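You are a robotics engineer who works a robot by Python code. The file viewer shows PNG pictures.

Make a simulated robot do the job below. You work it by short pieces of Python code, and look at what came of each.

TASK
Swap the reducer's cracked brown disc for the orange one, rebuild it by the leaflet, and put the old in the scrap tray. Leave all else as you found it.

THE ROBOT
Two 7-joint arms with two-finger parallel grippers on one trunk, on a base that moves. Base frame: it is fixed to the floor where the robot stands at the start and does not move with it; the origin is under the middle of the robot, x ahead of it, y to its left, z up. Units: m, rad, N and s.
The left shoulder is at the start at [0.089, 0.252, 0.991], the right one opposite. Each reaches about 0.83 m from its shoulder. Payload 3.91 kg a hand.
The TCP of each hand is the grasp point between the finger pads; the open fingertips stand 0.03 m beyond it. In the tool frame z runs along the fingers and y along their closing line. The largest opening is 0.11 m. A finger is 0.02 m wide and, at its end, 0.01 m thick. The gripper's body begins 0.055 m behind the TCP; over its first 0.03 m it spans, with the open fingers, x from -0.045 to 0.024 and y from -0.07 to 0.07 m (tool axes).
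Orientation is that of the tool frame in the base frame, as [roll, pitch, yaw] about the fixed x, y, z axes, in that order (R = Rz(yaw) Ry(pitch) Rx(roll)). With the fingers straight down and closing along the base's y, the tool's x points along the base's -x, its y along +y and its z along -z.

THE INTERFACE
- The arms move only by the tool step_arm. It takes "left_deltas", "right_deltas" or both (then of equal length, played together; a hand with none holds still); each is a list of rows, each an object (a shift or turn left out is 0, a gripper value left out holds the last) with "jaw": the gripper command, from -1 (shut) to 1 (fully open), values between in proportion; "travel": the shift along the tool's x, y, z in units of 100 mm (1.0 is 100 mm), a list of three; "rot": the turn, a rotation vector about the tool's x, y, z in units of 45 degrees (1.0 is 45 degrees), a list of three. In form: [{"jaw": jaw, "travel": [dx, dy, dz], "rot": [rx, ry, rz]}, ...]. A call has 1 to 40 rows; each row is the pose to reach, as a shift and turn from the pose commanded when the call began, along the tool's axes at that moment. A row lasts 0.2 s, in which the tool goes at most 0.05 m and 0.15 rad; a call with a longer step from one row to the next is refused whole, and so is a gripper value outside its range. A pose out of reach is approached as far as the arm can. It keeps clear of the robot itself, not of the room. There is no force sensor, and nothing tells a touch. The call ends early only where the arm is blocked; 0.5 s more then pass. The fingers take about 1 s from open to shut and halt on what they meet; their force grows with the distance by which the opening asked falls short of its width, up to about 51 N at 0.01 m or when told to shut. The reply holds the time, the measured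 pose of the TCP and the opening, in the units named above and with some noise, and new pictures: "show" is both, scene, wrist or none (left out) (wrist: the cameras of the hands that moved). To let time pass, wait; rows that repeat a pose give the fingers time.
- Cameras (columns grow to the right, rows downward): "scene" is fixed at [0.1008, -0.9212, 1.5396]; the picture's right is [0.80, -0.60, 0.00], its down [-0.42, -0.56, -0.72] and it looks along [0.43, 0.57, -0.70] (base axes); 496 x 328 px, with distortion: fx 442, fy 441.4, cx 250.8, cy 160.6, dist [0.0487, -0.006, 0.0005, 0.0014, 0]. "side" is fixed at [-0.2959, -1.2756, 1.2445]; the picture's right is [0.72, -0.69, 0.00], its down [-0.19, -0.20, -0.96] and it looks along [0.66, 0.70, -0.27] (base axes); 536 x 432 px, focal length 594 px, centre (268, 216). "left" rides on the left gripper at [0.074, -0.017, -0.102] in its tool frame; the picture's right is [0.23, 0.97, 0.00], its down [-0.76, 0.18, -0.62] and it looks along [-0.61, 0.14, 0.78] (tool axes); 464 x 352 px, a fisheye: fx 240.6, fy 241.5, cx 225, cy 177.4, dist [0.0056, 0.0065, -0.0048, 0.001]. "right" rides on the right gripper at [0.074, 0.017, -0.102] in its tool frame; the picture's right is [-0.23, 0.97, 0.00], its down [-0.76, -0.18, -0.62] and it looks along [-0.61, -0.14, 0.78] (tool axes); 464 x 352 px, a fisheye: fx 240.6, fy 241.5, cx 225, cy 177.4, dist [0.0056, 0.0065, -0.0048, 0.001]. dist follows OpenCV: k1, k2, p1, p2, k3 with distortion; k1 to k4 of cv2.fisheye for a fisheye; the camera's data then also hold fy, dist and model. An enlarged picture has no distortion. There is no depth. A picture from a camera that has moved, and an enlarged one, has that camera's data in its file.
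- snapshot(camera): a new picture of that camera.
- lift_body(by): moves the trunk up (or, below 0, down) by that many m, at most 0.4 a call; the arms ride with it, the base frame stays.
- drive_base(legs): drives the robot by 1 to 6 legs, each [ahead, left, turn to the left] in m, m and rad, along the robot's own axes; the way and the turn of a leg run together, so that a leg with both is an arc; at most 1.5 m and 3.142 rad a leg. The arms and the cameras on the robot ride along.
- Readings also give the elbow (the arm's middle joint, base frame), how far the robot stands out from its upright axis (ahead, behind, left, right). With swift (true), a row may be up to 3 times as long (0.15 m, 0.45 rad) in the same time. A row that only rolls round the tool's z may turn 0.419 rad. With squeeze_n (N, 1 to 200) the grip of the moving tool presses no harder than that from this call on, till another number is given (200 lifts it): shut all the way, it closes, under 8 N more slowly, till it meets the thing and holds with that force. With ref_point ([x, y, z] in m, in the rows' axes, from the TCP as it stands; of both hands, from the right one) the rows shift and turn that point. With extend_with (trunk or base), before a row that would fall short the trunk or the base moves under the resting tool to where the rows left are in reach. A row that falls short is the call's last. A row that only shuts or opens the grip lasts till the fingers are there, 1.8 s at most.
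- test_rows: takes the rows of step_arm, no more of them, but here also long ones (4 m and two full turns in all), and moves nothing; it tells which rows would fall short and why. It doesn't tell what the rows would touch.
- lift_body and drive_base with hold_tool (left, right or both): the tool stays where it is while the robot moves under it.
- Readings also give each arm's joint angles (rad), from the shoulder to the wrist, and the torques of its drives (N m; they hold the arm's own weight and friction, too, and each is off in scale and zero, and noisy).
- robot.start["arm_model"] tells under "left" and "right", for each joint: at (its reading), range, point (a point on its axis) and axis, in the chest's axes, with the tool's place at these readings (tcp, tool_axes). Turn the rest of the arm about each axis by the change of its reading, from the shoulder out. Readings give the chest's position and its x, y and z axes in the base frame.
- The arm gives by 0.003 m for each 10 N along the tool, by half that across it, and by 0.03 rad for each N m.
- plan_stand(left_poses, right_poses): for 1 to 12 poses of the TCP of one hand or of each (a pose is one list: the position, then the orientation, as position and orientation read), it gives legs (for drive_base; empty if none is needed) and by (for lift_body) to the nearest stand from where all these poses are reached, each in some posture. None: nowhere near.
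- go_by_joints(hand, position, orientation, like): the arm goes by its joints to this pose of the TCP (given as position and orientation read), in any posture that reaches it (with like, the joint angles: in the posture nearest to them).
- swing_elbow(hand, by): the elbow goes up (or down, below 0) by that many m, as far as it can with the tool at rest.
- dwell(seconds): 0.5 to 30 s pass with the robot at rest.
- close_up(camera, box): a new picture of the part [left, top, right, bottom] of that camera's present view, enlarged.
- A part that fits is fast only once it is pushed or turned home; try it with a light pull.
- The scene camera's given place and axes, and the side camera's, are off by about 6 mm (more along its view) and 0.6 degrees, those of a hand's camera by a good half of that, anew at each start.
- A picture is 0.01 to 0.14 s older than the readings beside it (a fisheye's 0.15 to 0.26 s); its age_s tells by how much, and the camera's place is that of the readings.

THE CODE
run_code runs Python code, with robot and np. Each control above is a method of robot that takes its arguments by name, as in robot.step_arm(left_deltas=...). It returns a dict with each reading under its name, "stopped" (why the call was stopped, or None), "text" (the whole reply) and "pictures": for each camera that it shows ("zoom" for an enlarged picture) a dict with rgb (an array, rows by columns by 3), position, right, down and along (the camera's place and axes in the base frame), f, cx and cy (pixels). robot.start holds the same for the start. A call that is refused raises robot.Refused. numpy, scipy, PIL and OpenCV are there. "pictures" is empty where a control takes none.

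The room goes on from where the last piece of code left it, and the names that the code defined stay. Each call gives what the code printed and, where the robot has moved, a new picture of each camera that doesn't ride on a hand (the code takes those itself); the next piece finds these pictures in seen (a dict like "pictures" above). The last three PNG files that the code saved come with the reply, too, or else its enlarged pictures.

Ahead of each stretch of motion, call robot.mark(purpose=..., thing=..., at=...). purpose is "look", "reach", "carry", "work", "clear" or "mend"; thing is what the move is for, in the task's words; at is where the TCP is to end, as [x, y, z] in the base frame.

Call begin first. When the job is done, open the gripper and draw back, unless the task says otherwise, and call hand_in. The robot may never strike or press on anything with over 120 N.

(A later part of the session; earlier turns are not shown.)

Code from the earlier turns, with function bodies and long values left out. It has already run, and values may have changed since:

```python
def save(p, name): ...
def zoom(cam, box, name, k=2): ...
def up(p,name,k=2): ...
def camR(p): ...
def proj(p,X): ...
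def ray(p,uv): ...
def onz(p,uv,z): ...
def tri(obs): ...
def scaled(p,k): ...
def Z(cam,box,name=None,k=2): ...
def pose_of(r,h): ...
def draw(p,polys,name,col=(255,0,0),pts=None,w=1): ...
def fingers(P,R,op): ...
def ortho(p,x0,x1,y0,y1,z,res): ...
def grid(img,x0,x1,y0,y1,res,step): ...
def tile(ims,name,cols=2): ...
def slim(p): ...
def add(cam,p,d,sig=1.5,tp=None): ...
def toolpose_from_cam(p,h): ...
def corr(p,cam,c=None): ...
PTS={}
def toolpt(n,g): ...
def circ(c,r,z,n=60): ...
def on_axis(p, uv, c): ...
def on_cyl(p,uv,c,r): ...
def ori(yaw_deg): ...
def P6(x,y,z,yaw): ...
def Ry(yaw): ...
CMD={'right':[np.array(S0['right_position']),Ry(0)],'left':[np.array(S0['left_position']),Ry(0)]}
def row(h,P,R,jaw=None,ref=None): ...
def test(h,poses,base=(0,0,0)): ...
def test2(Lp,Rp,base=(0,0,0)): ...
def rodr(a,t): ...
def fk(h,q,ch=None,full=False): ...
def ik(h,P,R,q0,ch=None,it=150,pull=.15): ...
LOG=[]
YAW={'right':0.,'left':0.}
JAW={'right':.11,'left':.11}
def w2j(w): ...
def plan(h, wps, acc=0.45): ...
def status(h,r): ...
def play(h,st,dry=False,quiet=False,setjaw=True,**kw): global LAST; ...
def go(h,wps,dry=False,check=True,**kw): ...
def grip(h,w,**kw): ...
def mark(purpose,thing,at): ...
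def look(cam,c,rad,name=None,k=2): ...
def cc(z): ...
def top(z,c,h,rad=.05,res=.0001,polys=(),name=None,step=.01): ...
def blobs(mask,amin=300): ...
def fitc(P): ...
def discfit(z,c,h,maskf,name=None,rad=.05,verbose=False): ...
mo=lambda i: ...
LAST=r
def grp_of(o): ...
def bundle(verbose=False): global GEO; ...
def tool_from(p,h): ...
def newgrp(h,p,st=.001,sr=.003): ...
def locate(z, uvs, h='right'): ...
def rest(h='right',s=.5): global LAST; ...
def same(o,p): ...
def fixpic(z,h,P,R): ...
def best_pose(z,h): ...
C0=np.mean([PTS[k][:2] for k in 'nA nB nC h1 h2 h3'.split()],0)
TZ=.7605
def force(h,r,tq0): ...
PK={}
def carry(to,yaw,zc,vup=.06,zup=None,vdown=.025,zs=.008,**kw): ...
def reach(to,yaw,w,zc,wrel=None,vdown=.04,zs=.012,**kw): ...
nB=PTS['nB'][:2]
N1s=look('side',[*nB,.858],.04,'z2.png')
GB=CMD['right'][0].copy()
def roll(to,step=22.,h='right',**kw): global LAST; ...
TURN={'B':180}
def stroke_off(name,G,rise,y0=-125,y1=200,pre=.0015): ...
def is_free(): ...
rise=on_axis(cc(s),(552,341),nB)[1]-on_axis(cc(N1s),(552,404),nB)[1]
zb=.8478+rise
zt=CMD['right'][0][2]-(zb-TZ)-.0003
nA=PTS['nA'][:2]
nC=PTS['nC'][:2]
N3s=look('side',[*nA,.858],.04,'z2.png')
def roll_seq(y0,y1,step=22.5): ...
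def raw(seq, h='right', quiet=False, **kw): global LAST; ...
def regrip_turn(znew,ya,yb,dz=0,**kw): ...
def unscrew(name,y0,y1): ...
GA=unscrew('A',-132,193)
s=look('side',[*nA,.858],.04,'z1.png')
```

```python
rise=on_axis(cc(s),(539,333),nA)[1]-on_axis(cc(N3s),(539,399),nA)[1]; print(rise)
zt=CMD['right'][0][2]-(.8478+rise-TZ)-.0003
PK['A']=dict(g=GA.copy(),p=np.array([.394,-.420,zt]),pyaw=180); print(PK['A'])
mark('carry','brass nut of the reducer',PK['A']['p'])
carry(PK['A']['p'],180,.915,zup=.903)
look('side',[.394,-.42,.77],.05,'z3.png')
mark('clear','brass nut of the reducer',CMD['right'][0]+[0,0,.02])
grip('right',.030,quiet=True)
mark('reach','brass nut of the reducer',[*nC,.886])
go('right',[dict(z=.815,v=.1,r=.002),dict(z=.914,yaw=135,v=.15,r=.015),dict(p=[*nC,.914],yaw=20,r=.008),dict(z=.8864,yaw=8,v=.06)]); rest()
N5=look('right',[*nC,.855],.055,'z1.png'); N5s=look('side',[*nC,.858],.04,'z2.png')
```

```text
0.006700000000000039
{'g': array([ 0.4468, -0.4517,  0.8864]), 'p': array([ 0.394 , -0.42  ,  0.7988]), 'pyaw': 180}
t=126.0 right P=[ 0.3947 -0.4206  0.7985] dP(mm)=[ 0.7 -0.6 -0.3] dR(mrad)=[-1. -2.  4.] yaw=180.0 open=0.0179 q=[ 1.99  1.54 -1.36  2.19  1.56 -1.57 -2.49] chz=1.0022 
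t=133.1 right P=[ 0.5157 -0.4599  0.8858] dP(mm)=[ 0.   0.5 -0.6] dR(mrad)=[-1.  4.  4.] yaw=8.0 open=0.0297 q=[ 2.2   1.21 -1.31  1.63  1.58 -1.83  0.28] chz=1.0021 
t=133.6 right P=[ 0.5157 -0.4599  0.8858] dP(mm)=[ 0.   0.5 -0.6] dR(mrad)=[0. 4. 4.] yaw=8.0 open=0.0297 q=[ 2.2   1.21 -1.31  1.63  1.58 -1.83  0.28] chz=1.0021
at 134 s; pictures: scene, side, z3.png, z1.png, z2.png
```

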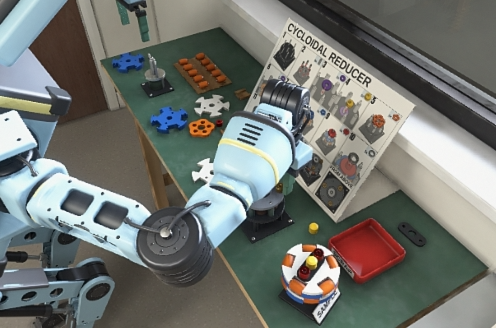

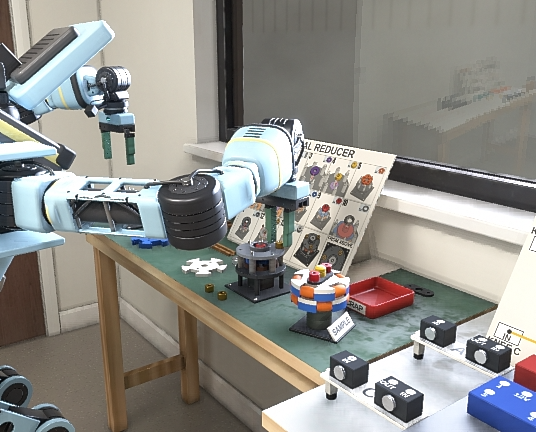

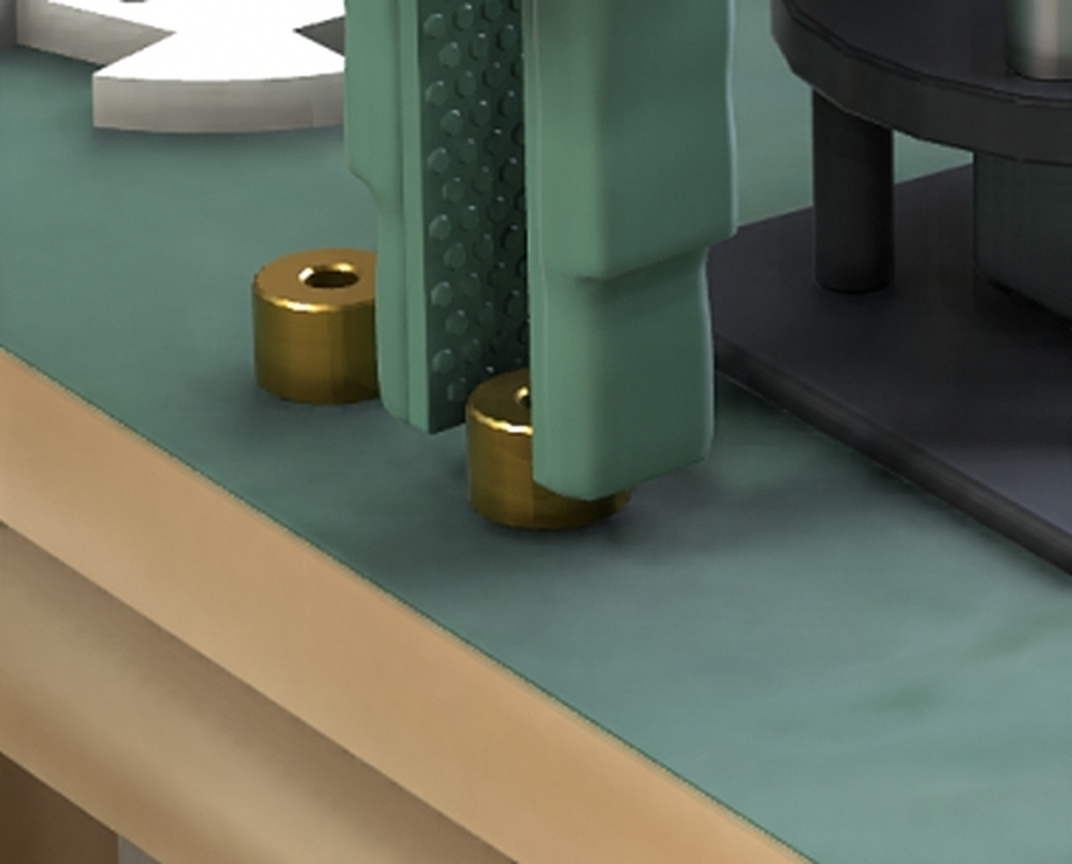

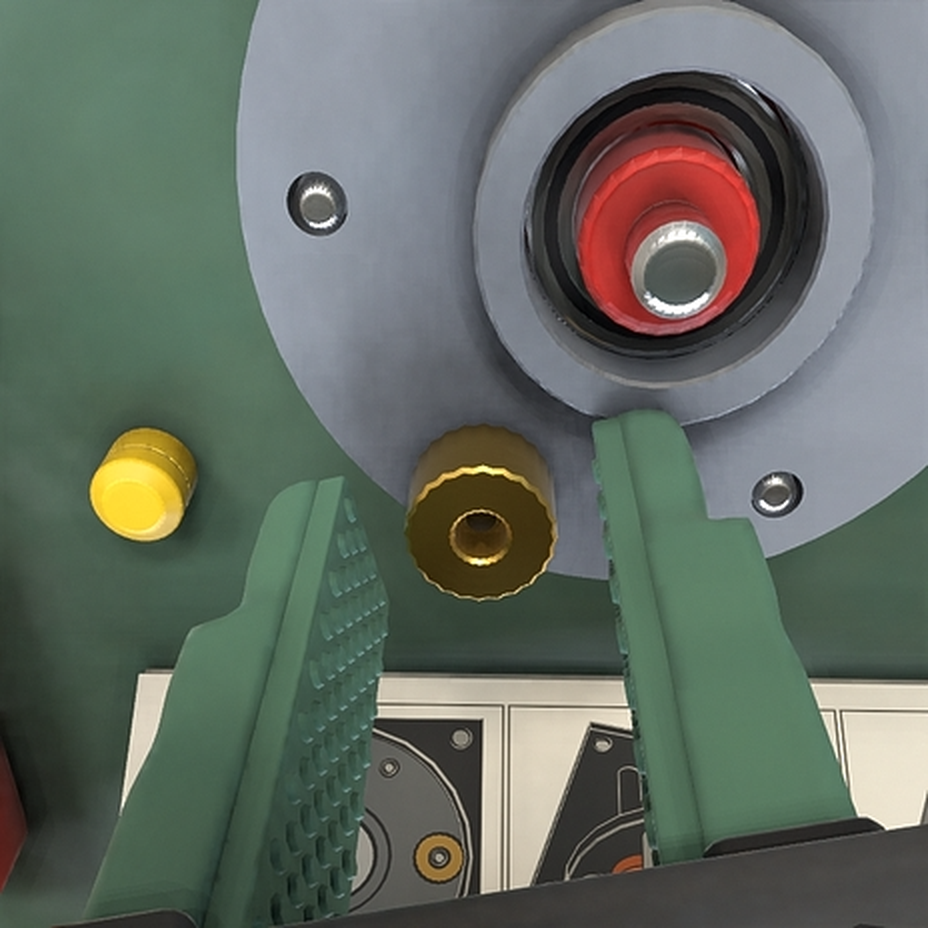

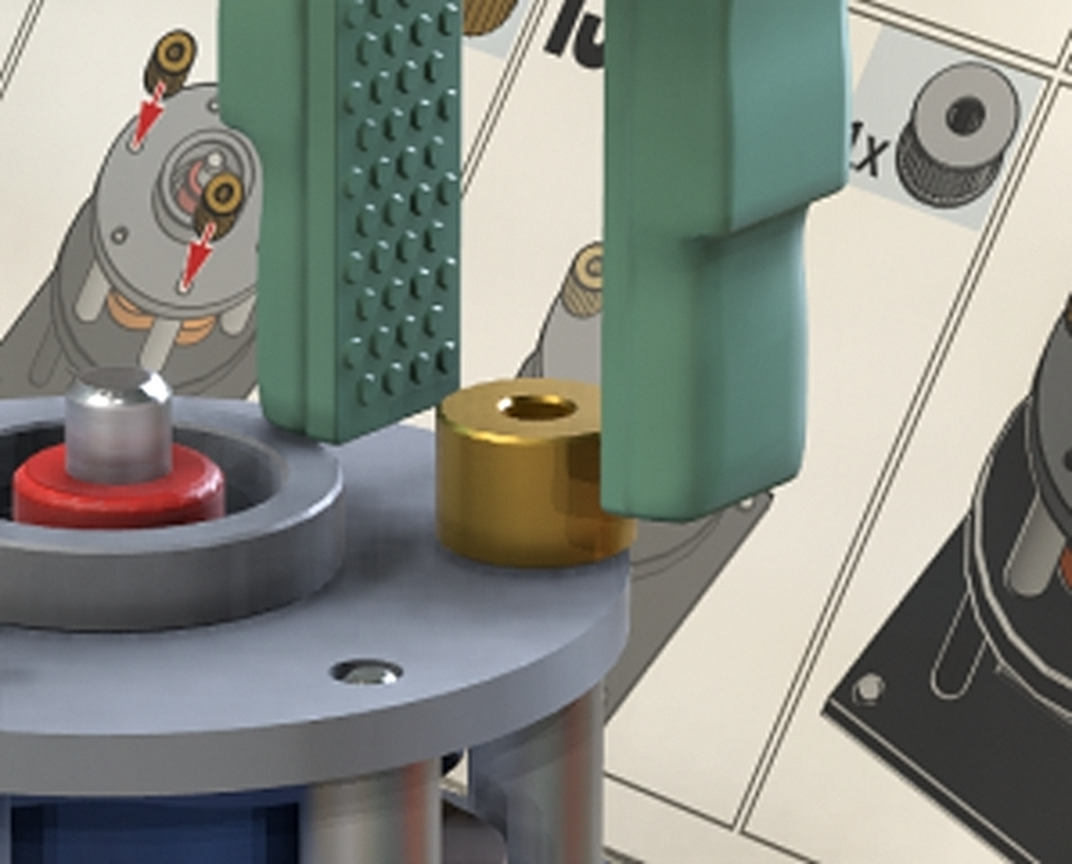

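```python
GC=unscrew('C',-137,188)
s=look('side',[*nC,.858],.04,'z1.png')
```

```text
t=137.2 right P=[ 0.5161 -0.4594  0.8875] dP(mm)=[0.4 1.  0.6] dR(mrad)=[  2. -10.   0.] yaw=188.0 open=0.017 q=[ 2.24  1.22 -1.36  1.64  1.6  -1.81 -2.86] chz=1.0004 
   tq [8.35, 1.82, 8.6, 0.67, 0.79, -1.09, -0.09]
t=146.3 right P=[ 0.5157 -0.4609  0.8874] dP(mm)=[ 0.  -0.5  0. ] dR(mrad)=[-2. -2.  4.] yaw=188.0 open=0.0168 q=[ 2.19  1.21 -1.3   1.63  1.58 -1.83 -2.87] chz=1.0034 
   tq [10.01, 0.97, 10.08, 0.18, 0.07, -0.23, -0.11]
t=155.0 right P=[ 0.5168 -0.4604  0.8887] dP(mm)=[ 1.1 -0.   0.4] dR(mrad)=[2. 0. 3.] yaw=188.0 open=0.0166 q=[ 2.22  1.22 -1.32  1.63  1.59 -1.83 -2.87] chz=1.0013 
   tq [9.91, 1.85, 9.59, 0.35, 0.42, -0.87, -0.07]
t=163.8 right P=[ 0.5158 -0.4602  0.8884] dP(mm)=[ 0.1  0.2 -0.8] dR(mrad)=[-0. -0.  1.] yaw=188.0 open=0.0169 q=[ 2.2   1.21 -1.32  1.63  1.59 -1.83 -2.86] chz=1.0052 
   tq [10.24, 0.99, 9.08, 0.22, 0.16, -0.5, -0.03]
t=172.5 right P=[ 0.5161 -0.4596  0.8917] dP(mm)=[ 0.4  0.8 -1.4] dR(mrad)=[1. 6. 2.] yaw=188.0 open=0.0169 q=[ 2.2   1.21 -1.3   1.63  1.59 -1.85 -2.86] chz=1.0023 
   tq [12.3, 1.08, 12.68, 0.45, -0.33, 0.08, -0.05]
{'B': 1480, 'A': np.float64(1480.0), 'C': np.float64(1480.0)} NOT free
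at 172 s; pictures: scene, side, z1.png
```

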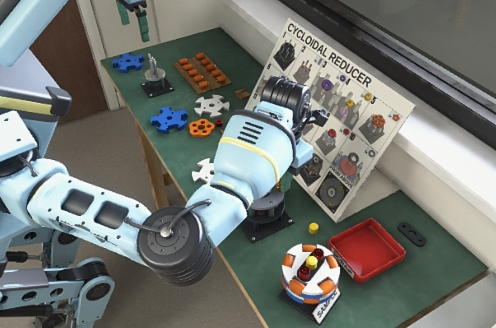

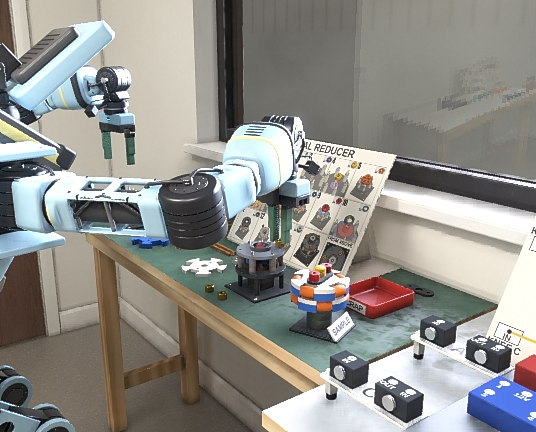

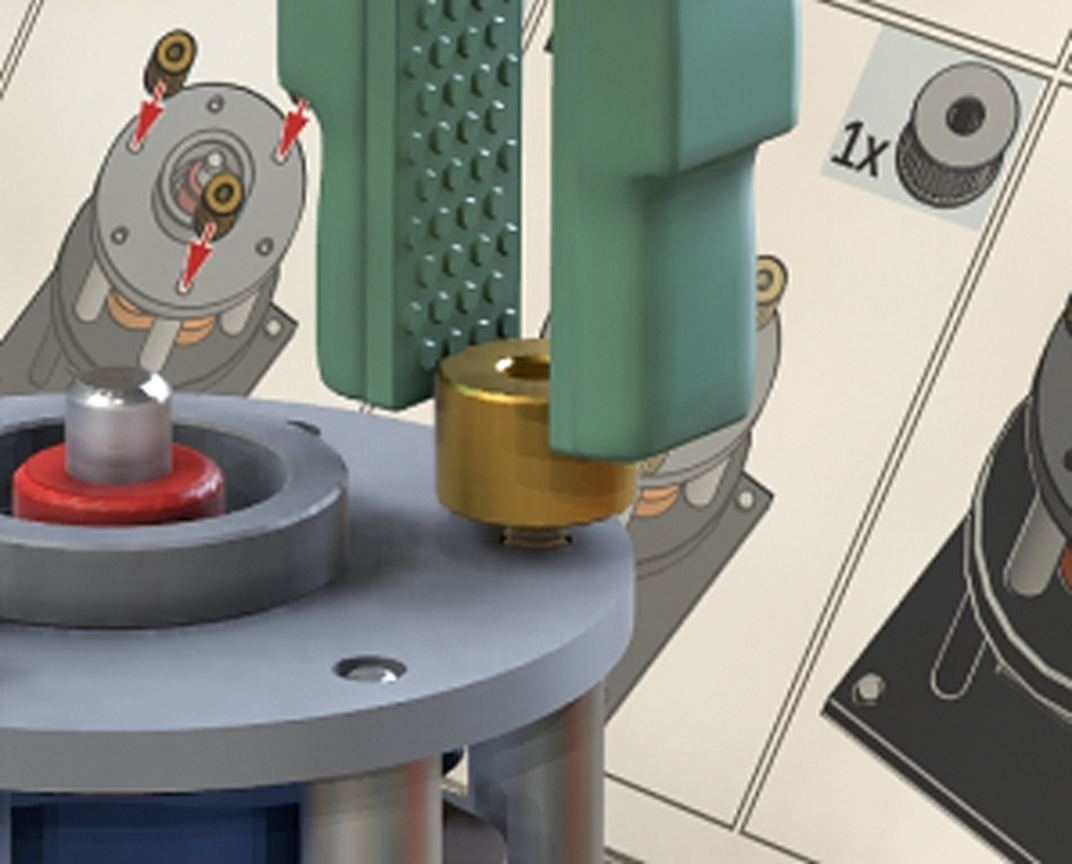

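```python
mark('work','brass nut of the reducer',GC+[0,0,.0075])
raw([(GC[2]+.0036,188,0)],quiet=True)
regrip_turn(GC[2]+.0036,68,188,dz=.0038); TURN['C']+=120; print(is_free())
s=look('side',[*nC,.858],.04,'z1.png')
```

```text
t=178.1 right P=[ 0.5161 -0.4597  0.894 ] dP(mm)=[0.4 0.7 0.2] dR(mrad)=[-3.  1.  3.] yaw=188.0 open=0.0177 q=[ 2.24  1.21 -1.34  1.62  1.6  -1.84 -2.86] chz=1.0003 
   tq [10.12, -0.19, 10.1, 0.57, 0.06, -0.19, -0.12]
True
at 178 s; pictures: scene, side, z1.png
```

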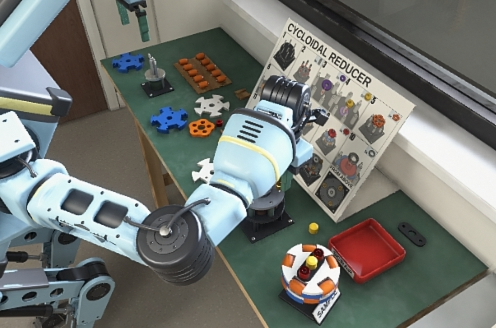

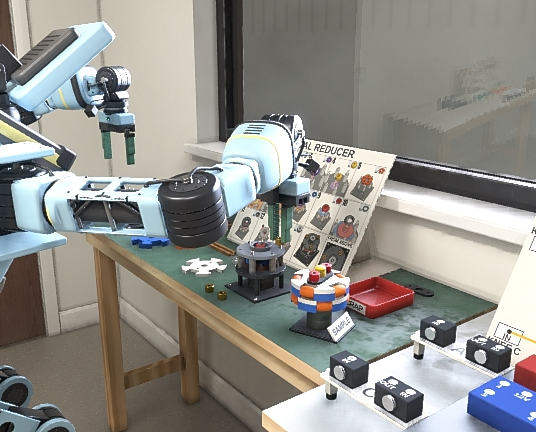

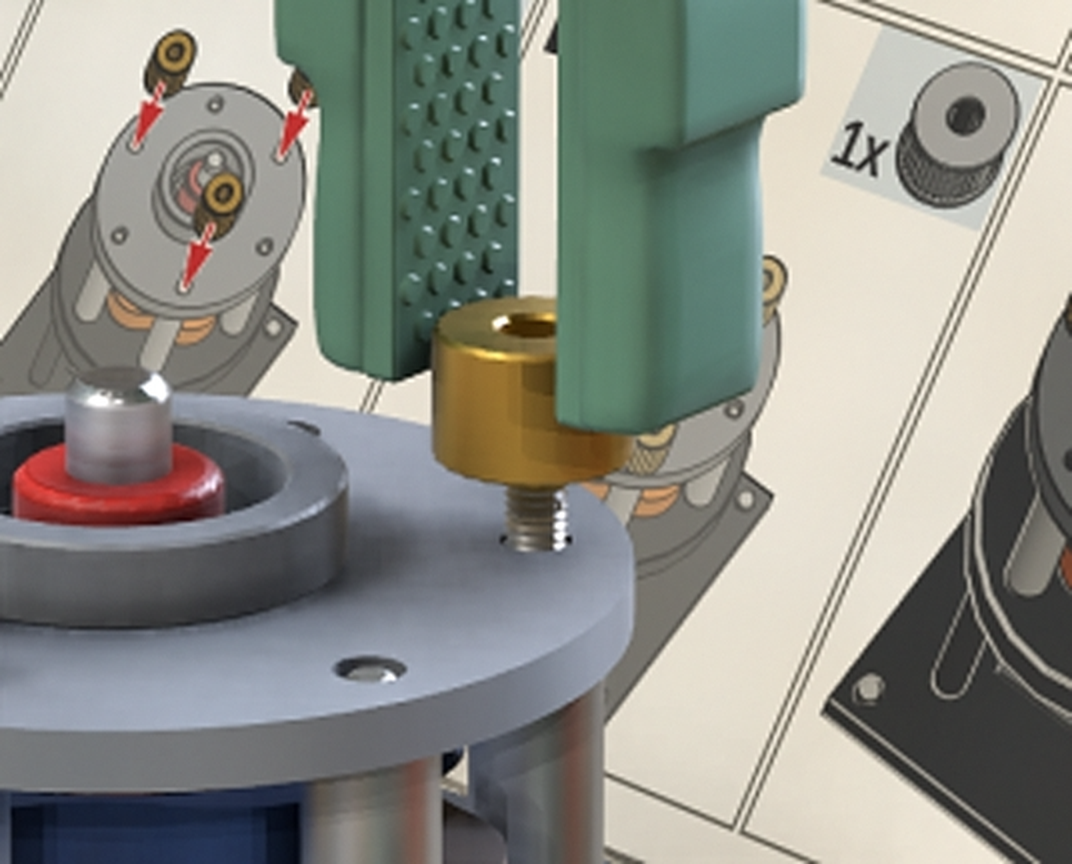

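```python
rise=on_axis(cc(s),(533,325),nC)[1]-on_axis(cc(N5s),(537,407),nC)[1]; print(rise)
zt=CMD['right'][0][2]-(.8478+rise-TZ)-.0003
PK['C']=dict(g=GC.copy(),p=np.array([.390,-.468,zt]),pyaw=180); print(PK['C'])
mark('carry','brass nut of the reducer',PK['C']['p'])
carry(PK['C']['p'],180,.918,zup=.903)
look('side',[.39,-.45,.77],.06,'z3.png')
mark('clear','brass nut of the reducer',CMD['right'][0]+[0,0,.02])
grip('right',.030,quiet=True)
mark('reach','cover of the reducer',[*C0,.879])
go('right',[dict(z=.815,v=.1,r=.002),dict(z=.914,yaw=135,v=.15,r=.015),dict(p=[*C0,.914],yaw=30,w=.056,r=.008),dict(z=.895,yaw=23,v=.06,r=.002),dict(z=.8795,v=.04)]); rest()
V1=look('right',[*C0,.85],.062,'z1.png'); V1s=look('side',[*C0,.85],.05,'z2.png')
```

```text
0.008099999999999996
{'g': array([ 0.5157, -0.4604,  0.8864]), 'p': array([ 0.39  , -0.468 ,  0.7981]), 'pyaw': 180}
t=180.7 right P=[ 0.3907 -0.468   0.7986] dP(mm)=[0.7 0.  0.5] dR(mrad)=[-2. -4.  1.] yaw=180.0 open=0.0177 q=[ 2.    1.62 -1.38  2.1   1.57 -1.56 -2.66] chz=1.0003 
t=187.2 right P=[ 0.4825 -0.4369  0.8794] dP(mm)=[-1.2 -0.7 -0.1] dR(mrad)=[0. 3. 2.] yaw=23.0 open=0.055 q=[ 2.18  1.28 -1.31  1.81  1.62 -1.8   0.13] chz=1.0031 
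t=187.7 right P=[ 0.4825 -0.4369  0.8796] dP(mm)=[-1.2 -0.7  0.1] dR(mrad)=[0. 3. 2.] yaw=23.0 open=0.055 q=[ 2.18  1.28 -1.31  1.81  1.62 -1.8   0.13] chz=1.0031
at 188 s; pictures: scene, side, z3.png, z1.png, z2.png
```

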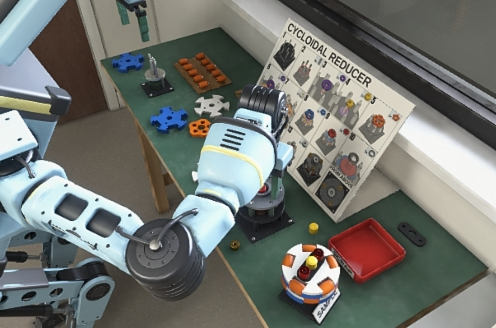

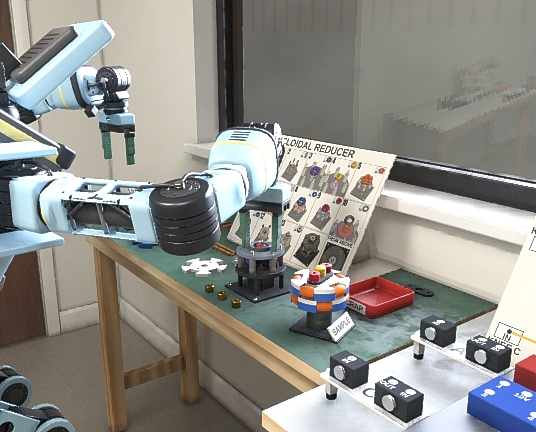

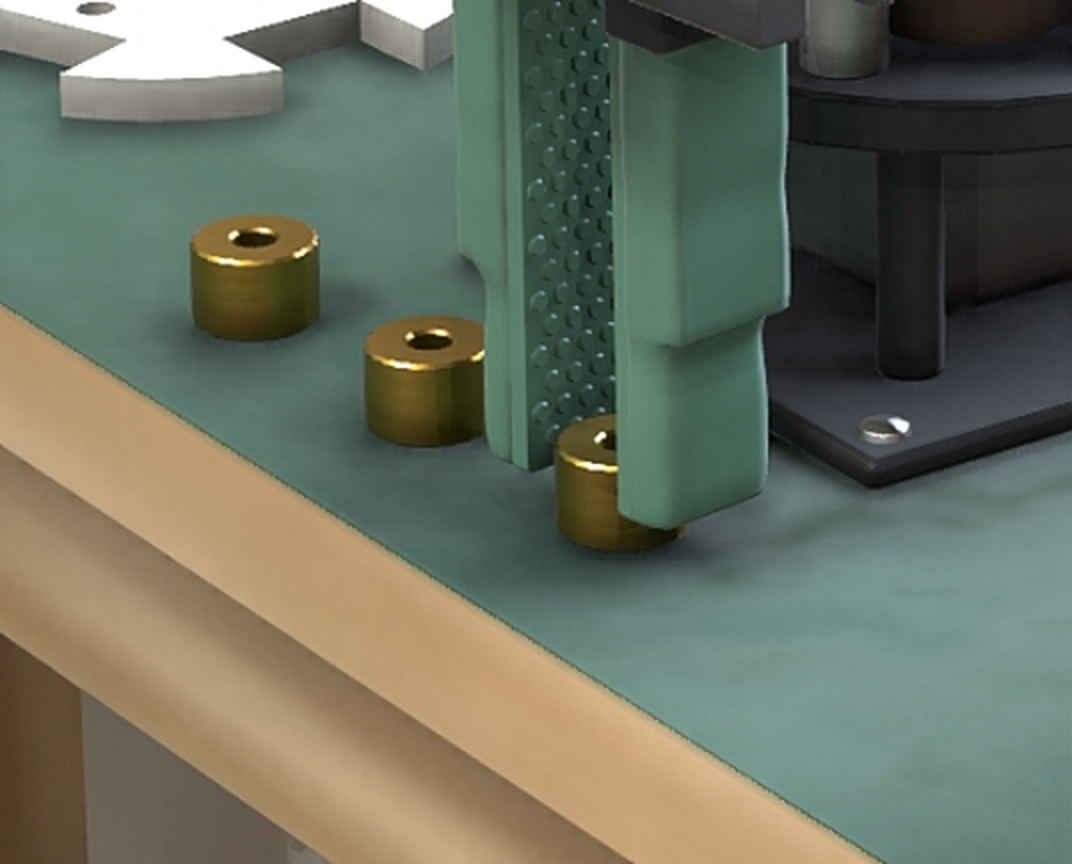

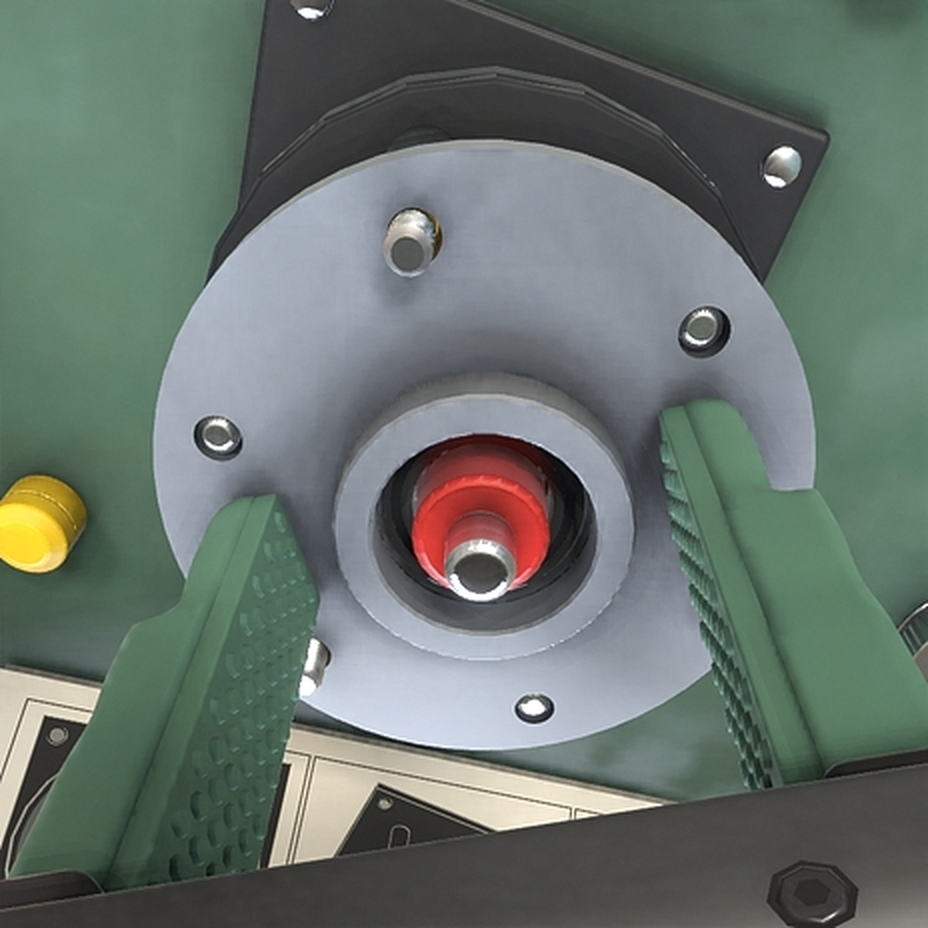

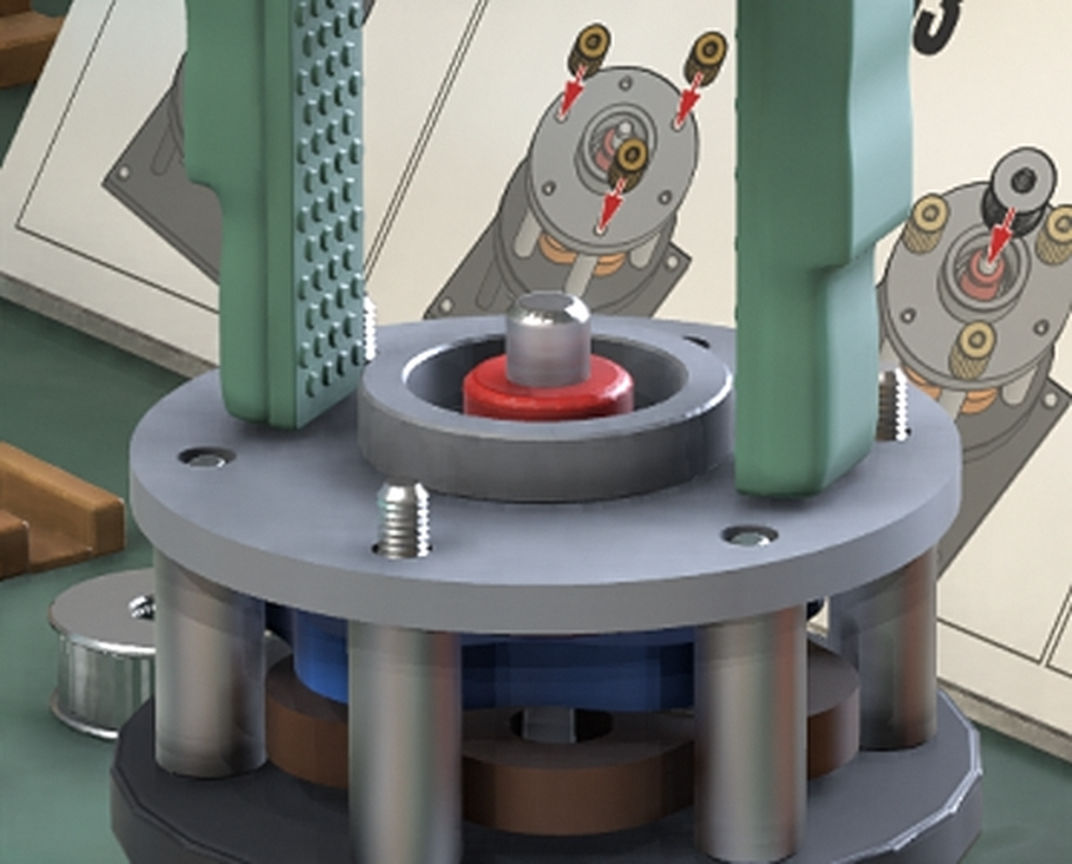

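```python
locate(V1,dict(S1=(782,166),yc=(32,537),h1=(702,328),h3=(217,435),h2=(533,705)))
grip('right',0,squeeze_n=40)
GV=CMD['right'][0].copy(); tq0=np.array(LAST['right_joint torques'])
mark('carry','cover of the reducer',[.453,-.14,.798])
go('right',[dict(z=GV[2]+.006,v=.02)]); F=force('right',LAST,tq0); print(F)
s=look('side',[*C0,.85],.05,'z1.png')
```

```text
locate: P [ 0.4831 -0.4367  0.8805] rot [-5.  -1.9  1.9] rms px 1.96 cmd [ 0.4837 -0.4362  0.8795]
t=188.4 right P=[ 0.4824 -0.4368  0.8796] dP(mm)=[-1.3 -0.6  0.1] dR(mrad)=[0. 3. 1.] yaw=23.0 open=0.0426 q=[ 2.18  1.28 -1.31  1.81  1.62 -1.8   0.13] chz=1.0031 
t=189.1 right P=[ 0.4839 -0.4378  0.886 ] dP(mm)=[ 0.2 -1.6  0.5] dR(mrad)=[0. 3. 2.] yaw=23.0 open=0.0426 q=[ 2.19  1.28 -1.3   1.81  1.63 -1.82  0.13] chz=1.0031 
(array([ 1.7,  0.2, -0.3]), array([ 0.2 , -0.64, -0.14, -0.53,  0.13, -0.09, -0.04]))
at 189 s; pictures: scene, side, z1.png
```

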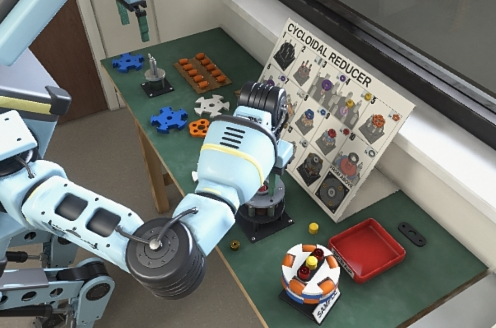

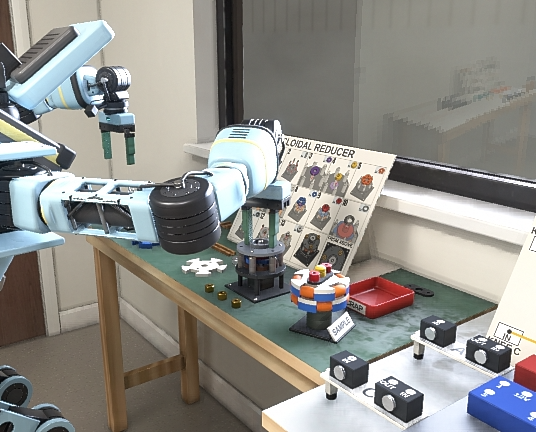

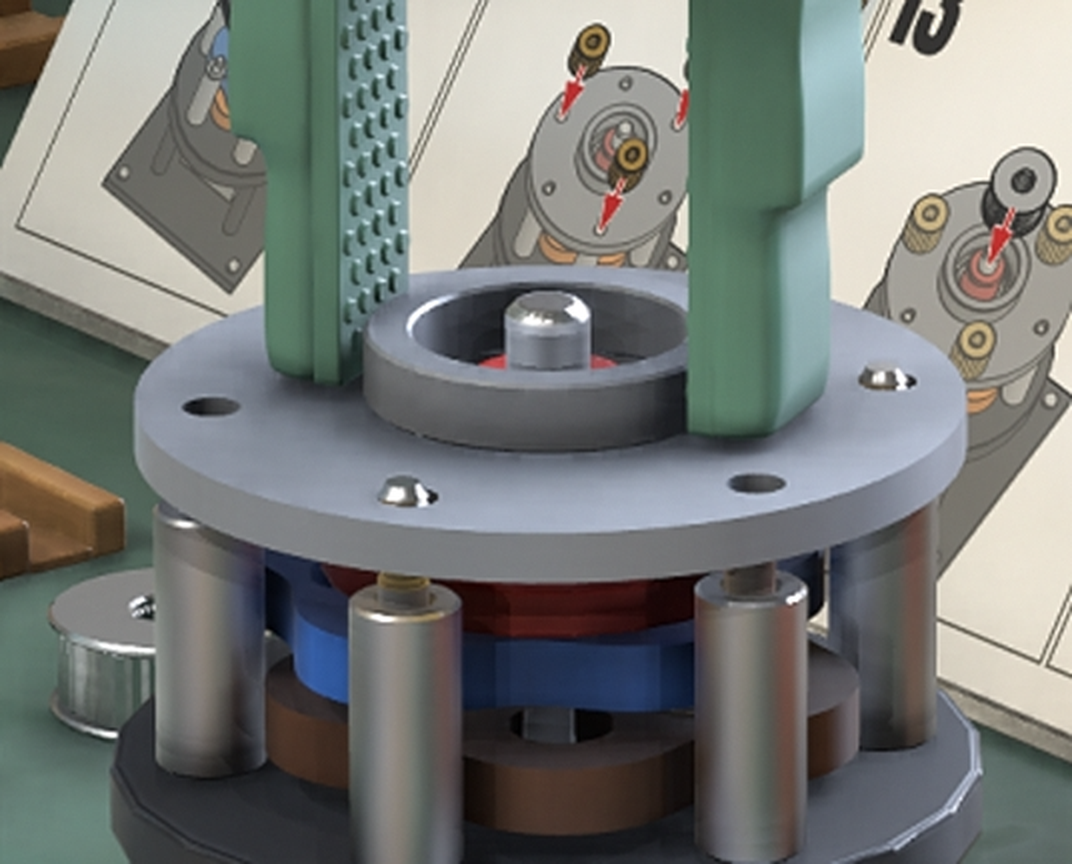

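```python
go('right',[dict(z=GV[2]+.018,v=.03,r=.002),dict(z=GV[2]+.036,v=.06)]); rest()
V2=look('right',[*C0,.875],.062,'z1.png'); V2s=look('side',[*C0,.855],.055,'z2.png'); V2p=CMD['right'][0].copy()
```

```text
t=190.4 right P=[ 0.4843 -0.4366  0.9154] dP(mm)=[ 0.6 -0.4 -0.1] dR(mrad)=[0. 3. 1.] yaw=23.0 open=0.0426 q=[ 2.27  1.26 -1.31  1.78  1.66 -1.88  0.13] chz=1.0039 
t=190.9 right P=[ 0.4844 -0.4365  0.9153] dP(mm)=[ 0.7 -0.3 -0.2] dR(mrad)=[0. 3. 2.] yaw=23.0 open=0.0426 q=[ 2.27  1.26 -1.31  1.78  1.66 -1.88  0.13] chz=1.0039
at 191 s; pictures: scene, side, z1.png, z2.png
```

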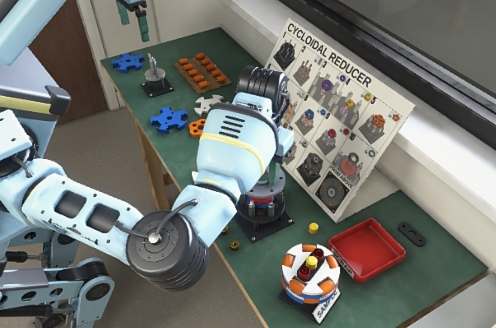

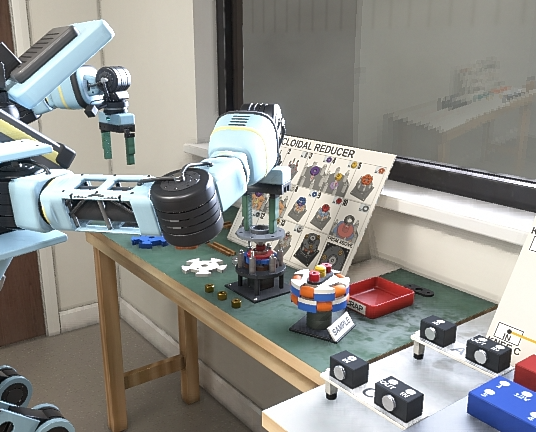

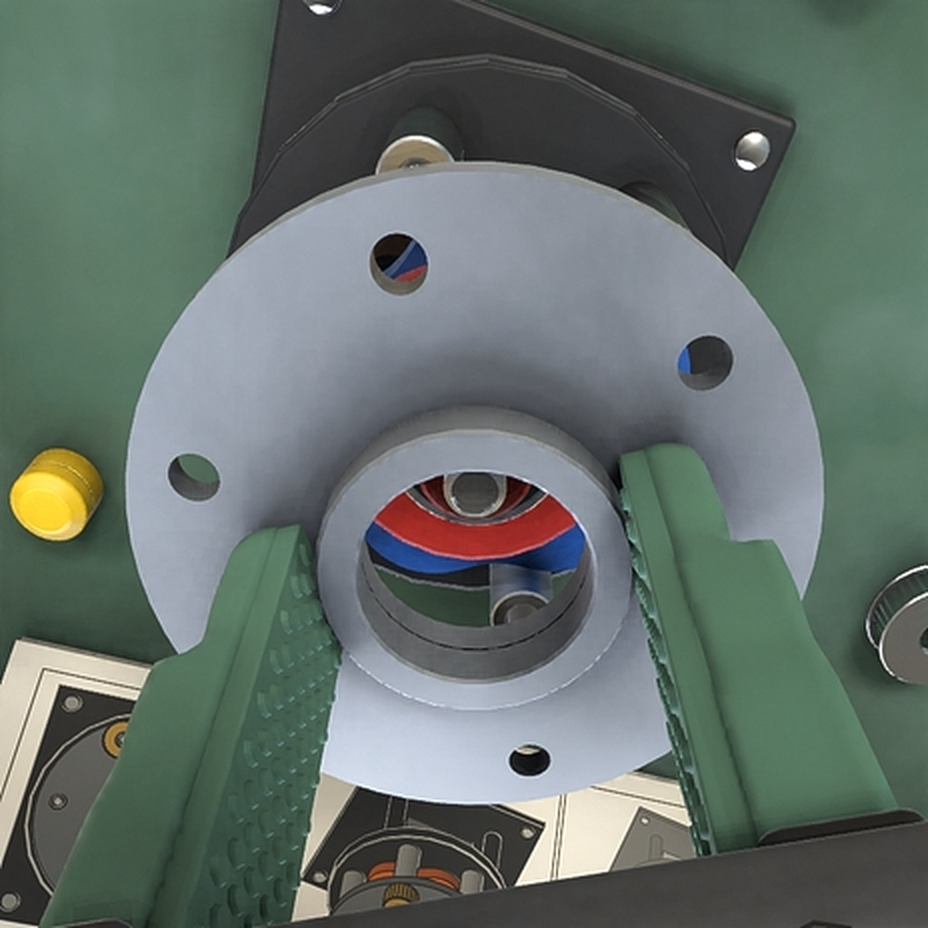

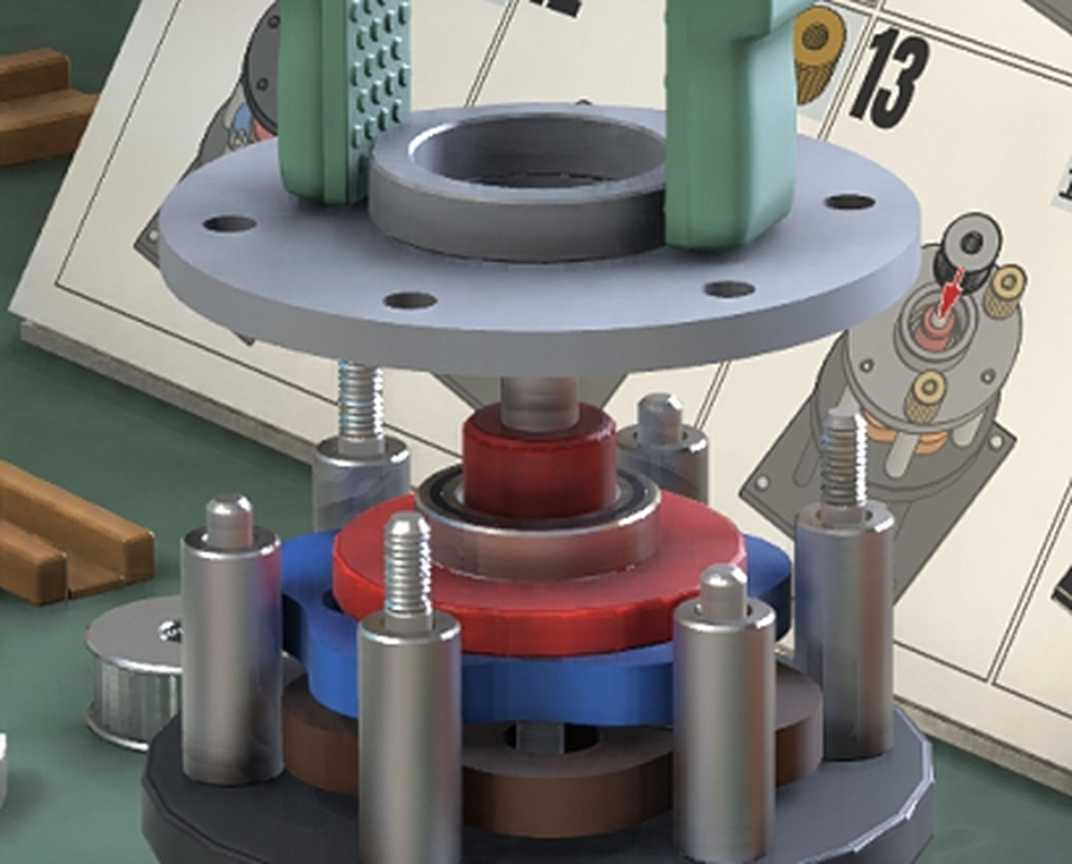

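```python
PK['cover']=dict(g=GV.copy(),yaw=23,p=np.array([.454,-.145,GV[2]-(.8419-TZ)-.0003]),pyaw=23)
to=PK['cover']['p']; mark('carry','cover of the reducer',to)
go('right',[dict(p=[.47,-.30,.918],r=.04),dict(p=[to[0],to[1],.87],r=.035),dict(z=to[2]+.008,v=.14,r=.003),dict(z=to[2],v=.025)]); rest()
PK['cover']['pic']=look('right',[*to[:2],.767],.065,'z1.png'); look('scene',[*to[:2],.767],.09,'z2.png'); print(LAST['right_joint torques'])
```

```text
t=193.8 right P=[ 0.4533 -0.1454  0.7975] dP(mm)=[-0.7 -0.4 -0.3] dR(mrad)=[0. 3. 2.] yaw=23.0 open=0.0426 q=[ 2.11  0.69 -1.48  2.06  1.52 -1.63  0.97] chz=1.0043 
t=194.3 right P=[ 0.4533 -0.1455  0.7977] dP(mm)=[-0.7 -0.5 -0.1] dR(mrad)=[0. 3. 2.] yaw=23.0 open=0.0426 q=[ 2.11  0.69 -1.48  2.06  1.52 -1.63  0.97] chz=1.0042 
[12.78, 1.54, 9.48, 0.73, 0.18, -0.17, -0.07]
at 194 s; pictures: scene, side, z1.png, z2.png
```

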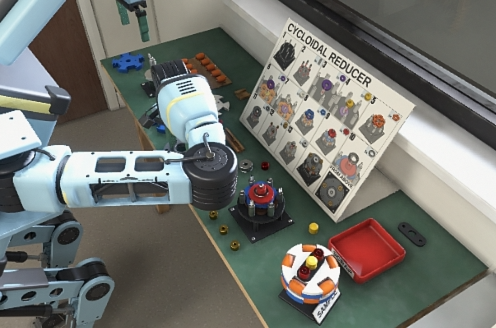

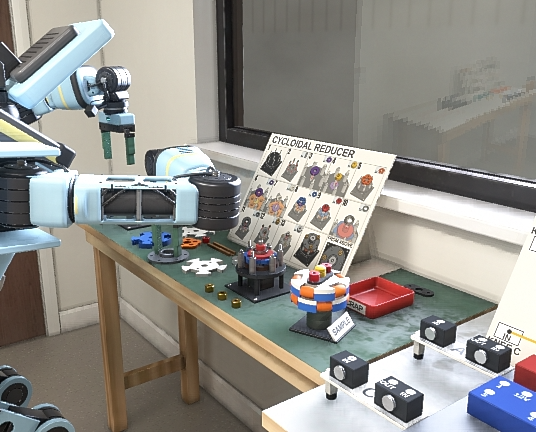

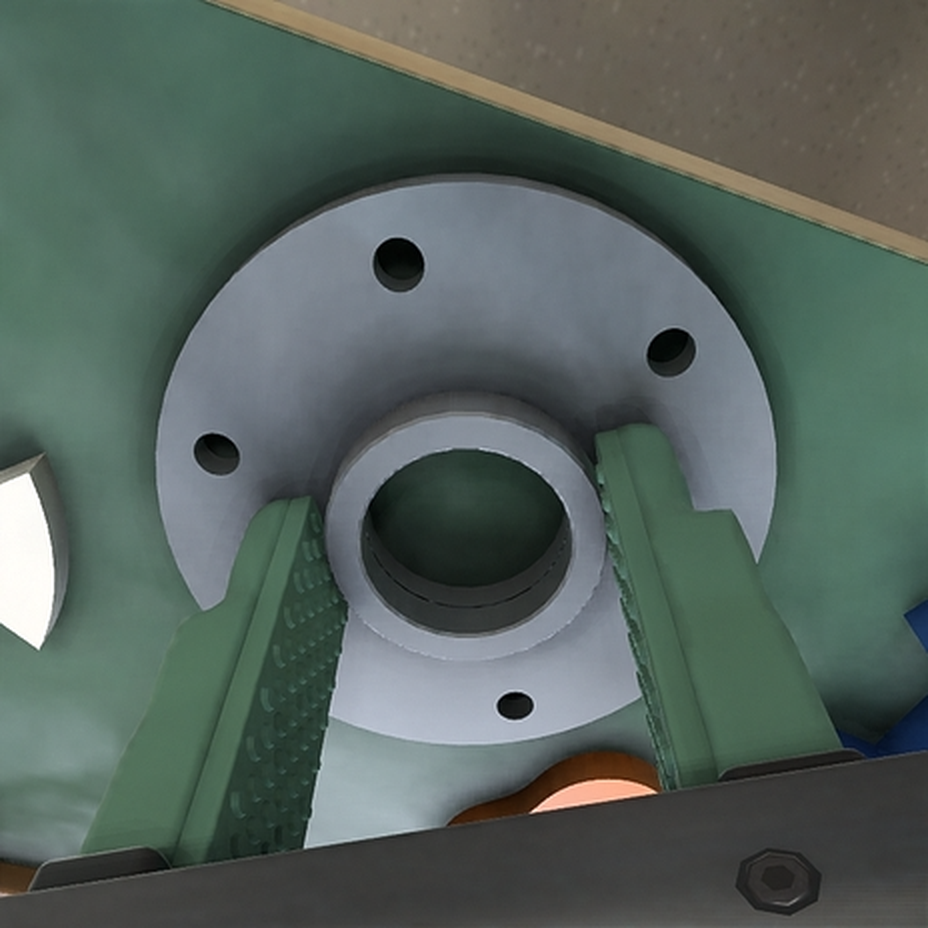

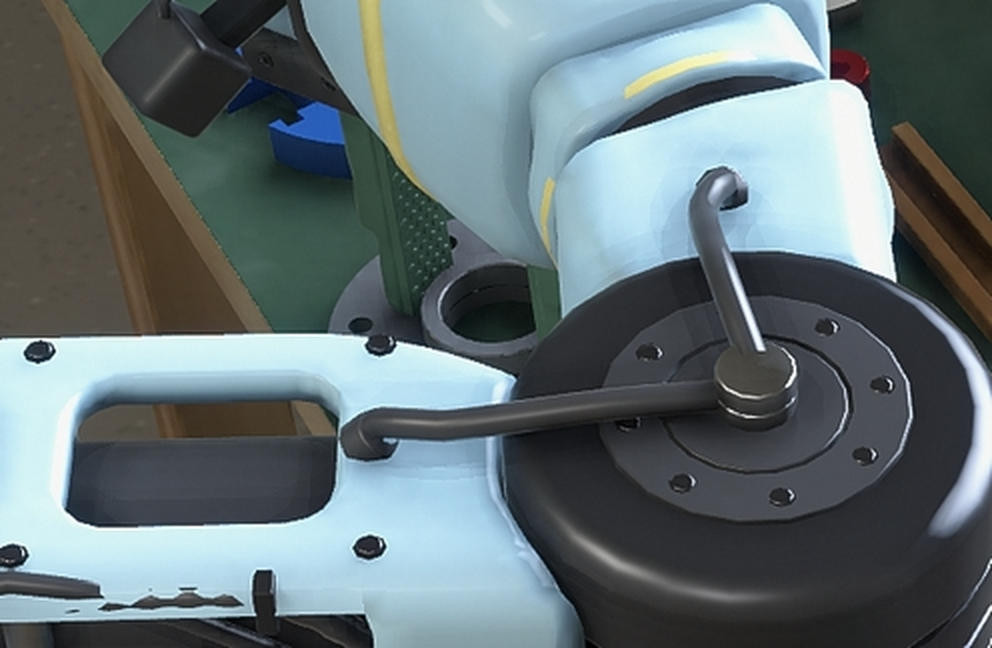

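```python
print(LAST['right_elbow'])
W1=look('side',[*C0,.84],.047,'z1.png'); W1c=look('scene',[*C0,.83],.055,'z2.png')
p=cc(V2s)
for n,uv in dict(bearL=(415,495),bearR=(661,495),shaftL=(463,425),shaftR=(616,425),flL=(332,545),flR=(747,545)).items(): print(n,on_axis(p,uv,C0))
print('bearing front top/bot',on_cyl(p,(540,533),C0,.016),on_cyl(p,(540,579),C0,.016))
print('flange front top/bot',on_cyl(p,(540,610),C0,.027),on_cyl(p,(540,656),C0,.027))
print('shaft front top',on_cyl(p,(540,448),C0,.010))
print('stud A top',on_axis(p,(406,517),nA),'roller top',on_axis(p,(408,622),nA),'pin top',on_axis(p,(723,569),PTS['h3']))
```

```text
[0.3641, -0.4413, 0.9691]
bearL (-0.0159, 0.8463)
bearR (0.016, 0.8461)
shaftL (-0.0096, 0.8558)
shaftR (0.0102, 0.8557)
flL (-0.0267, 0.8396)
flR (0.0271, 0.8392)
bearing front top/bot [ 0.473  -0.4481  0.8466] [ 0.473  -0.448   0.8404]
flange front top/bot [ 0.4655 -0.4561  0.8401] [ 0.4655 -0.4561  0.8339]
shaft front top [ 0.4772 -0.4437  0.856 ]
stud A top (-0.0, 0.856) roller top (0.0001, 0.842) pin top (-0.0001, 0.8474)
at 194 s; pictures: z1.png, z2.png
```

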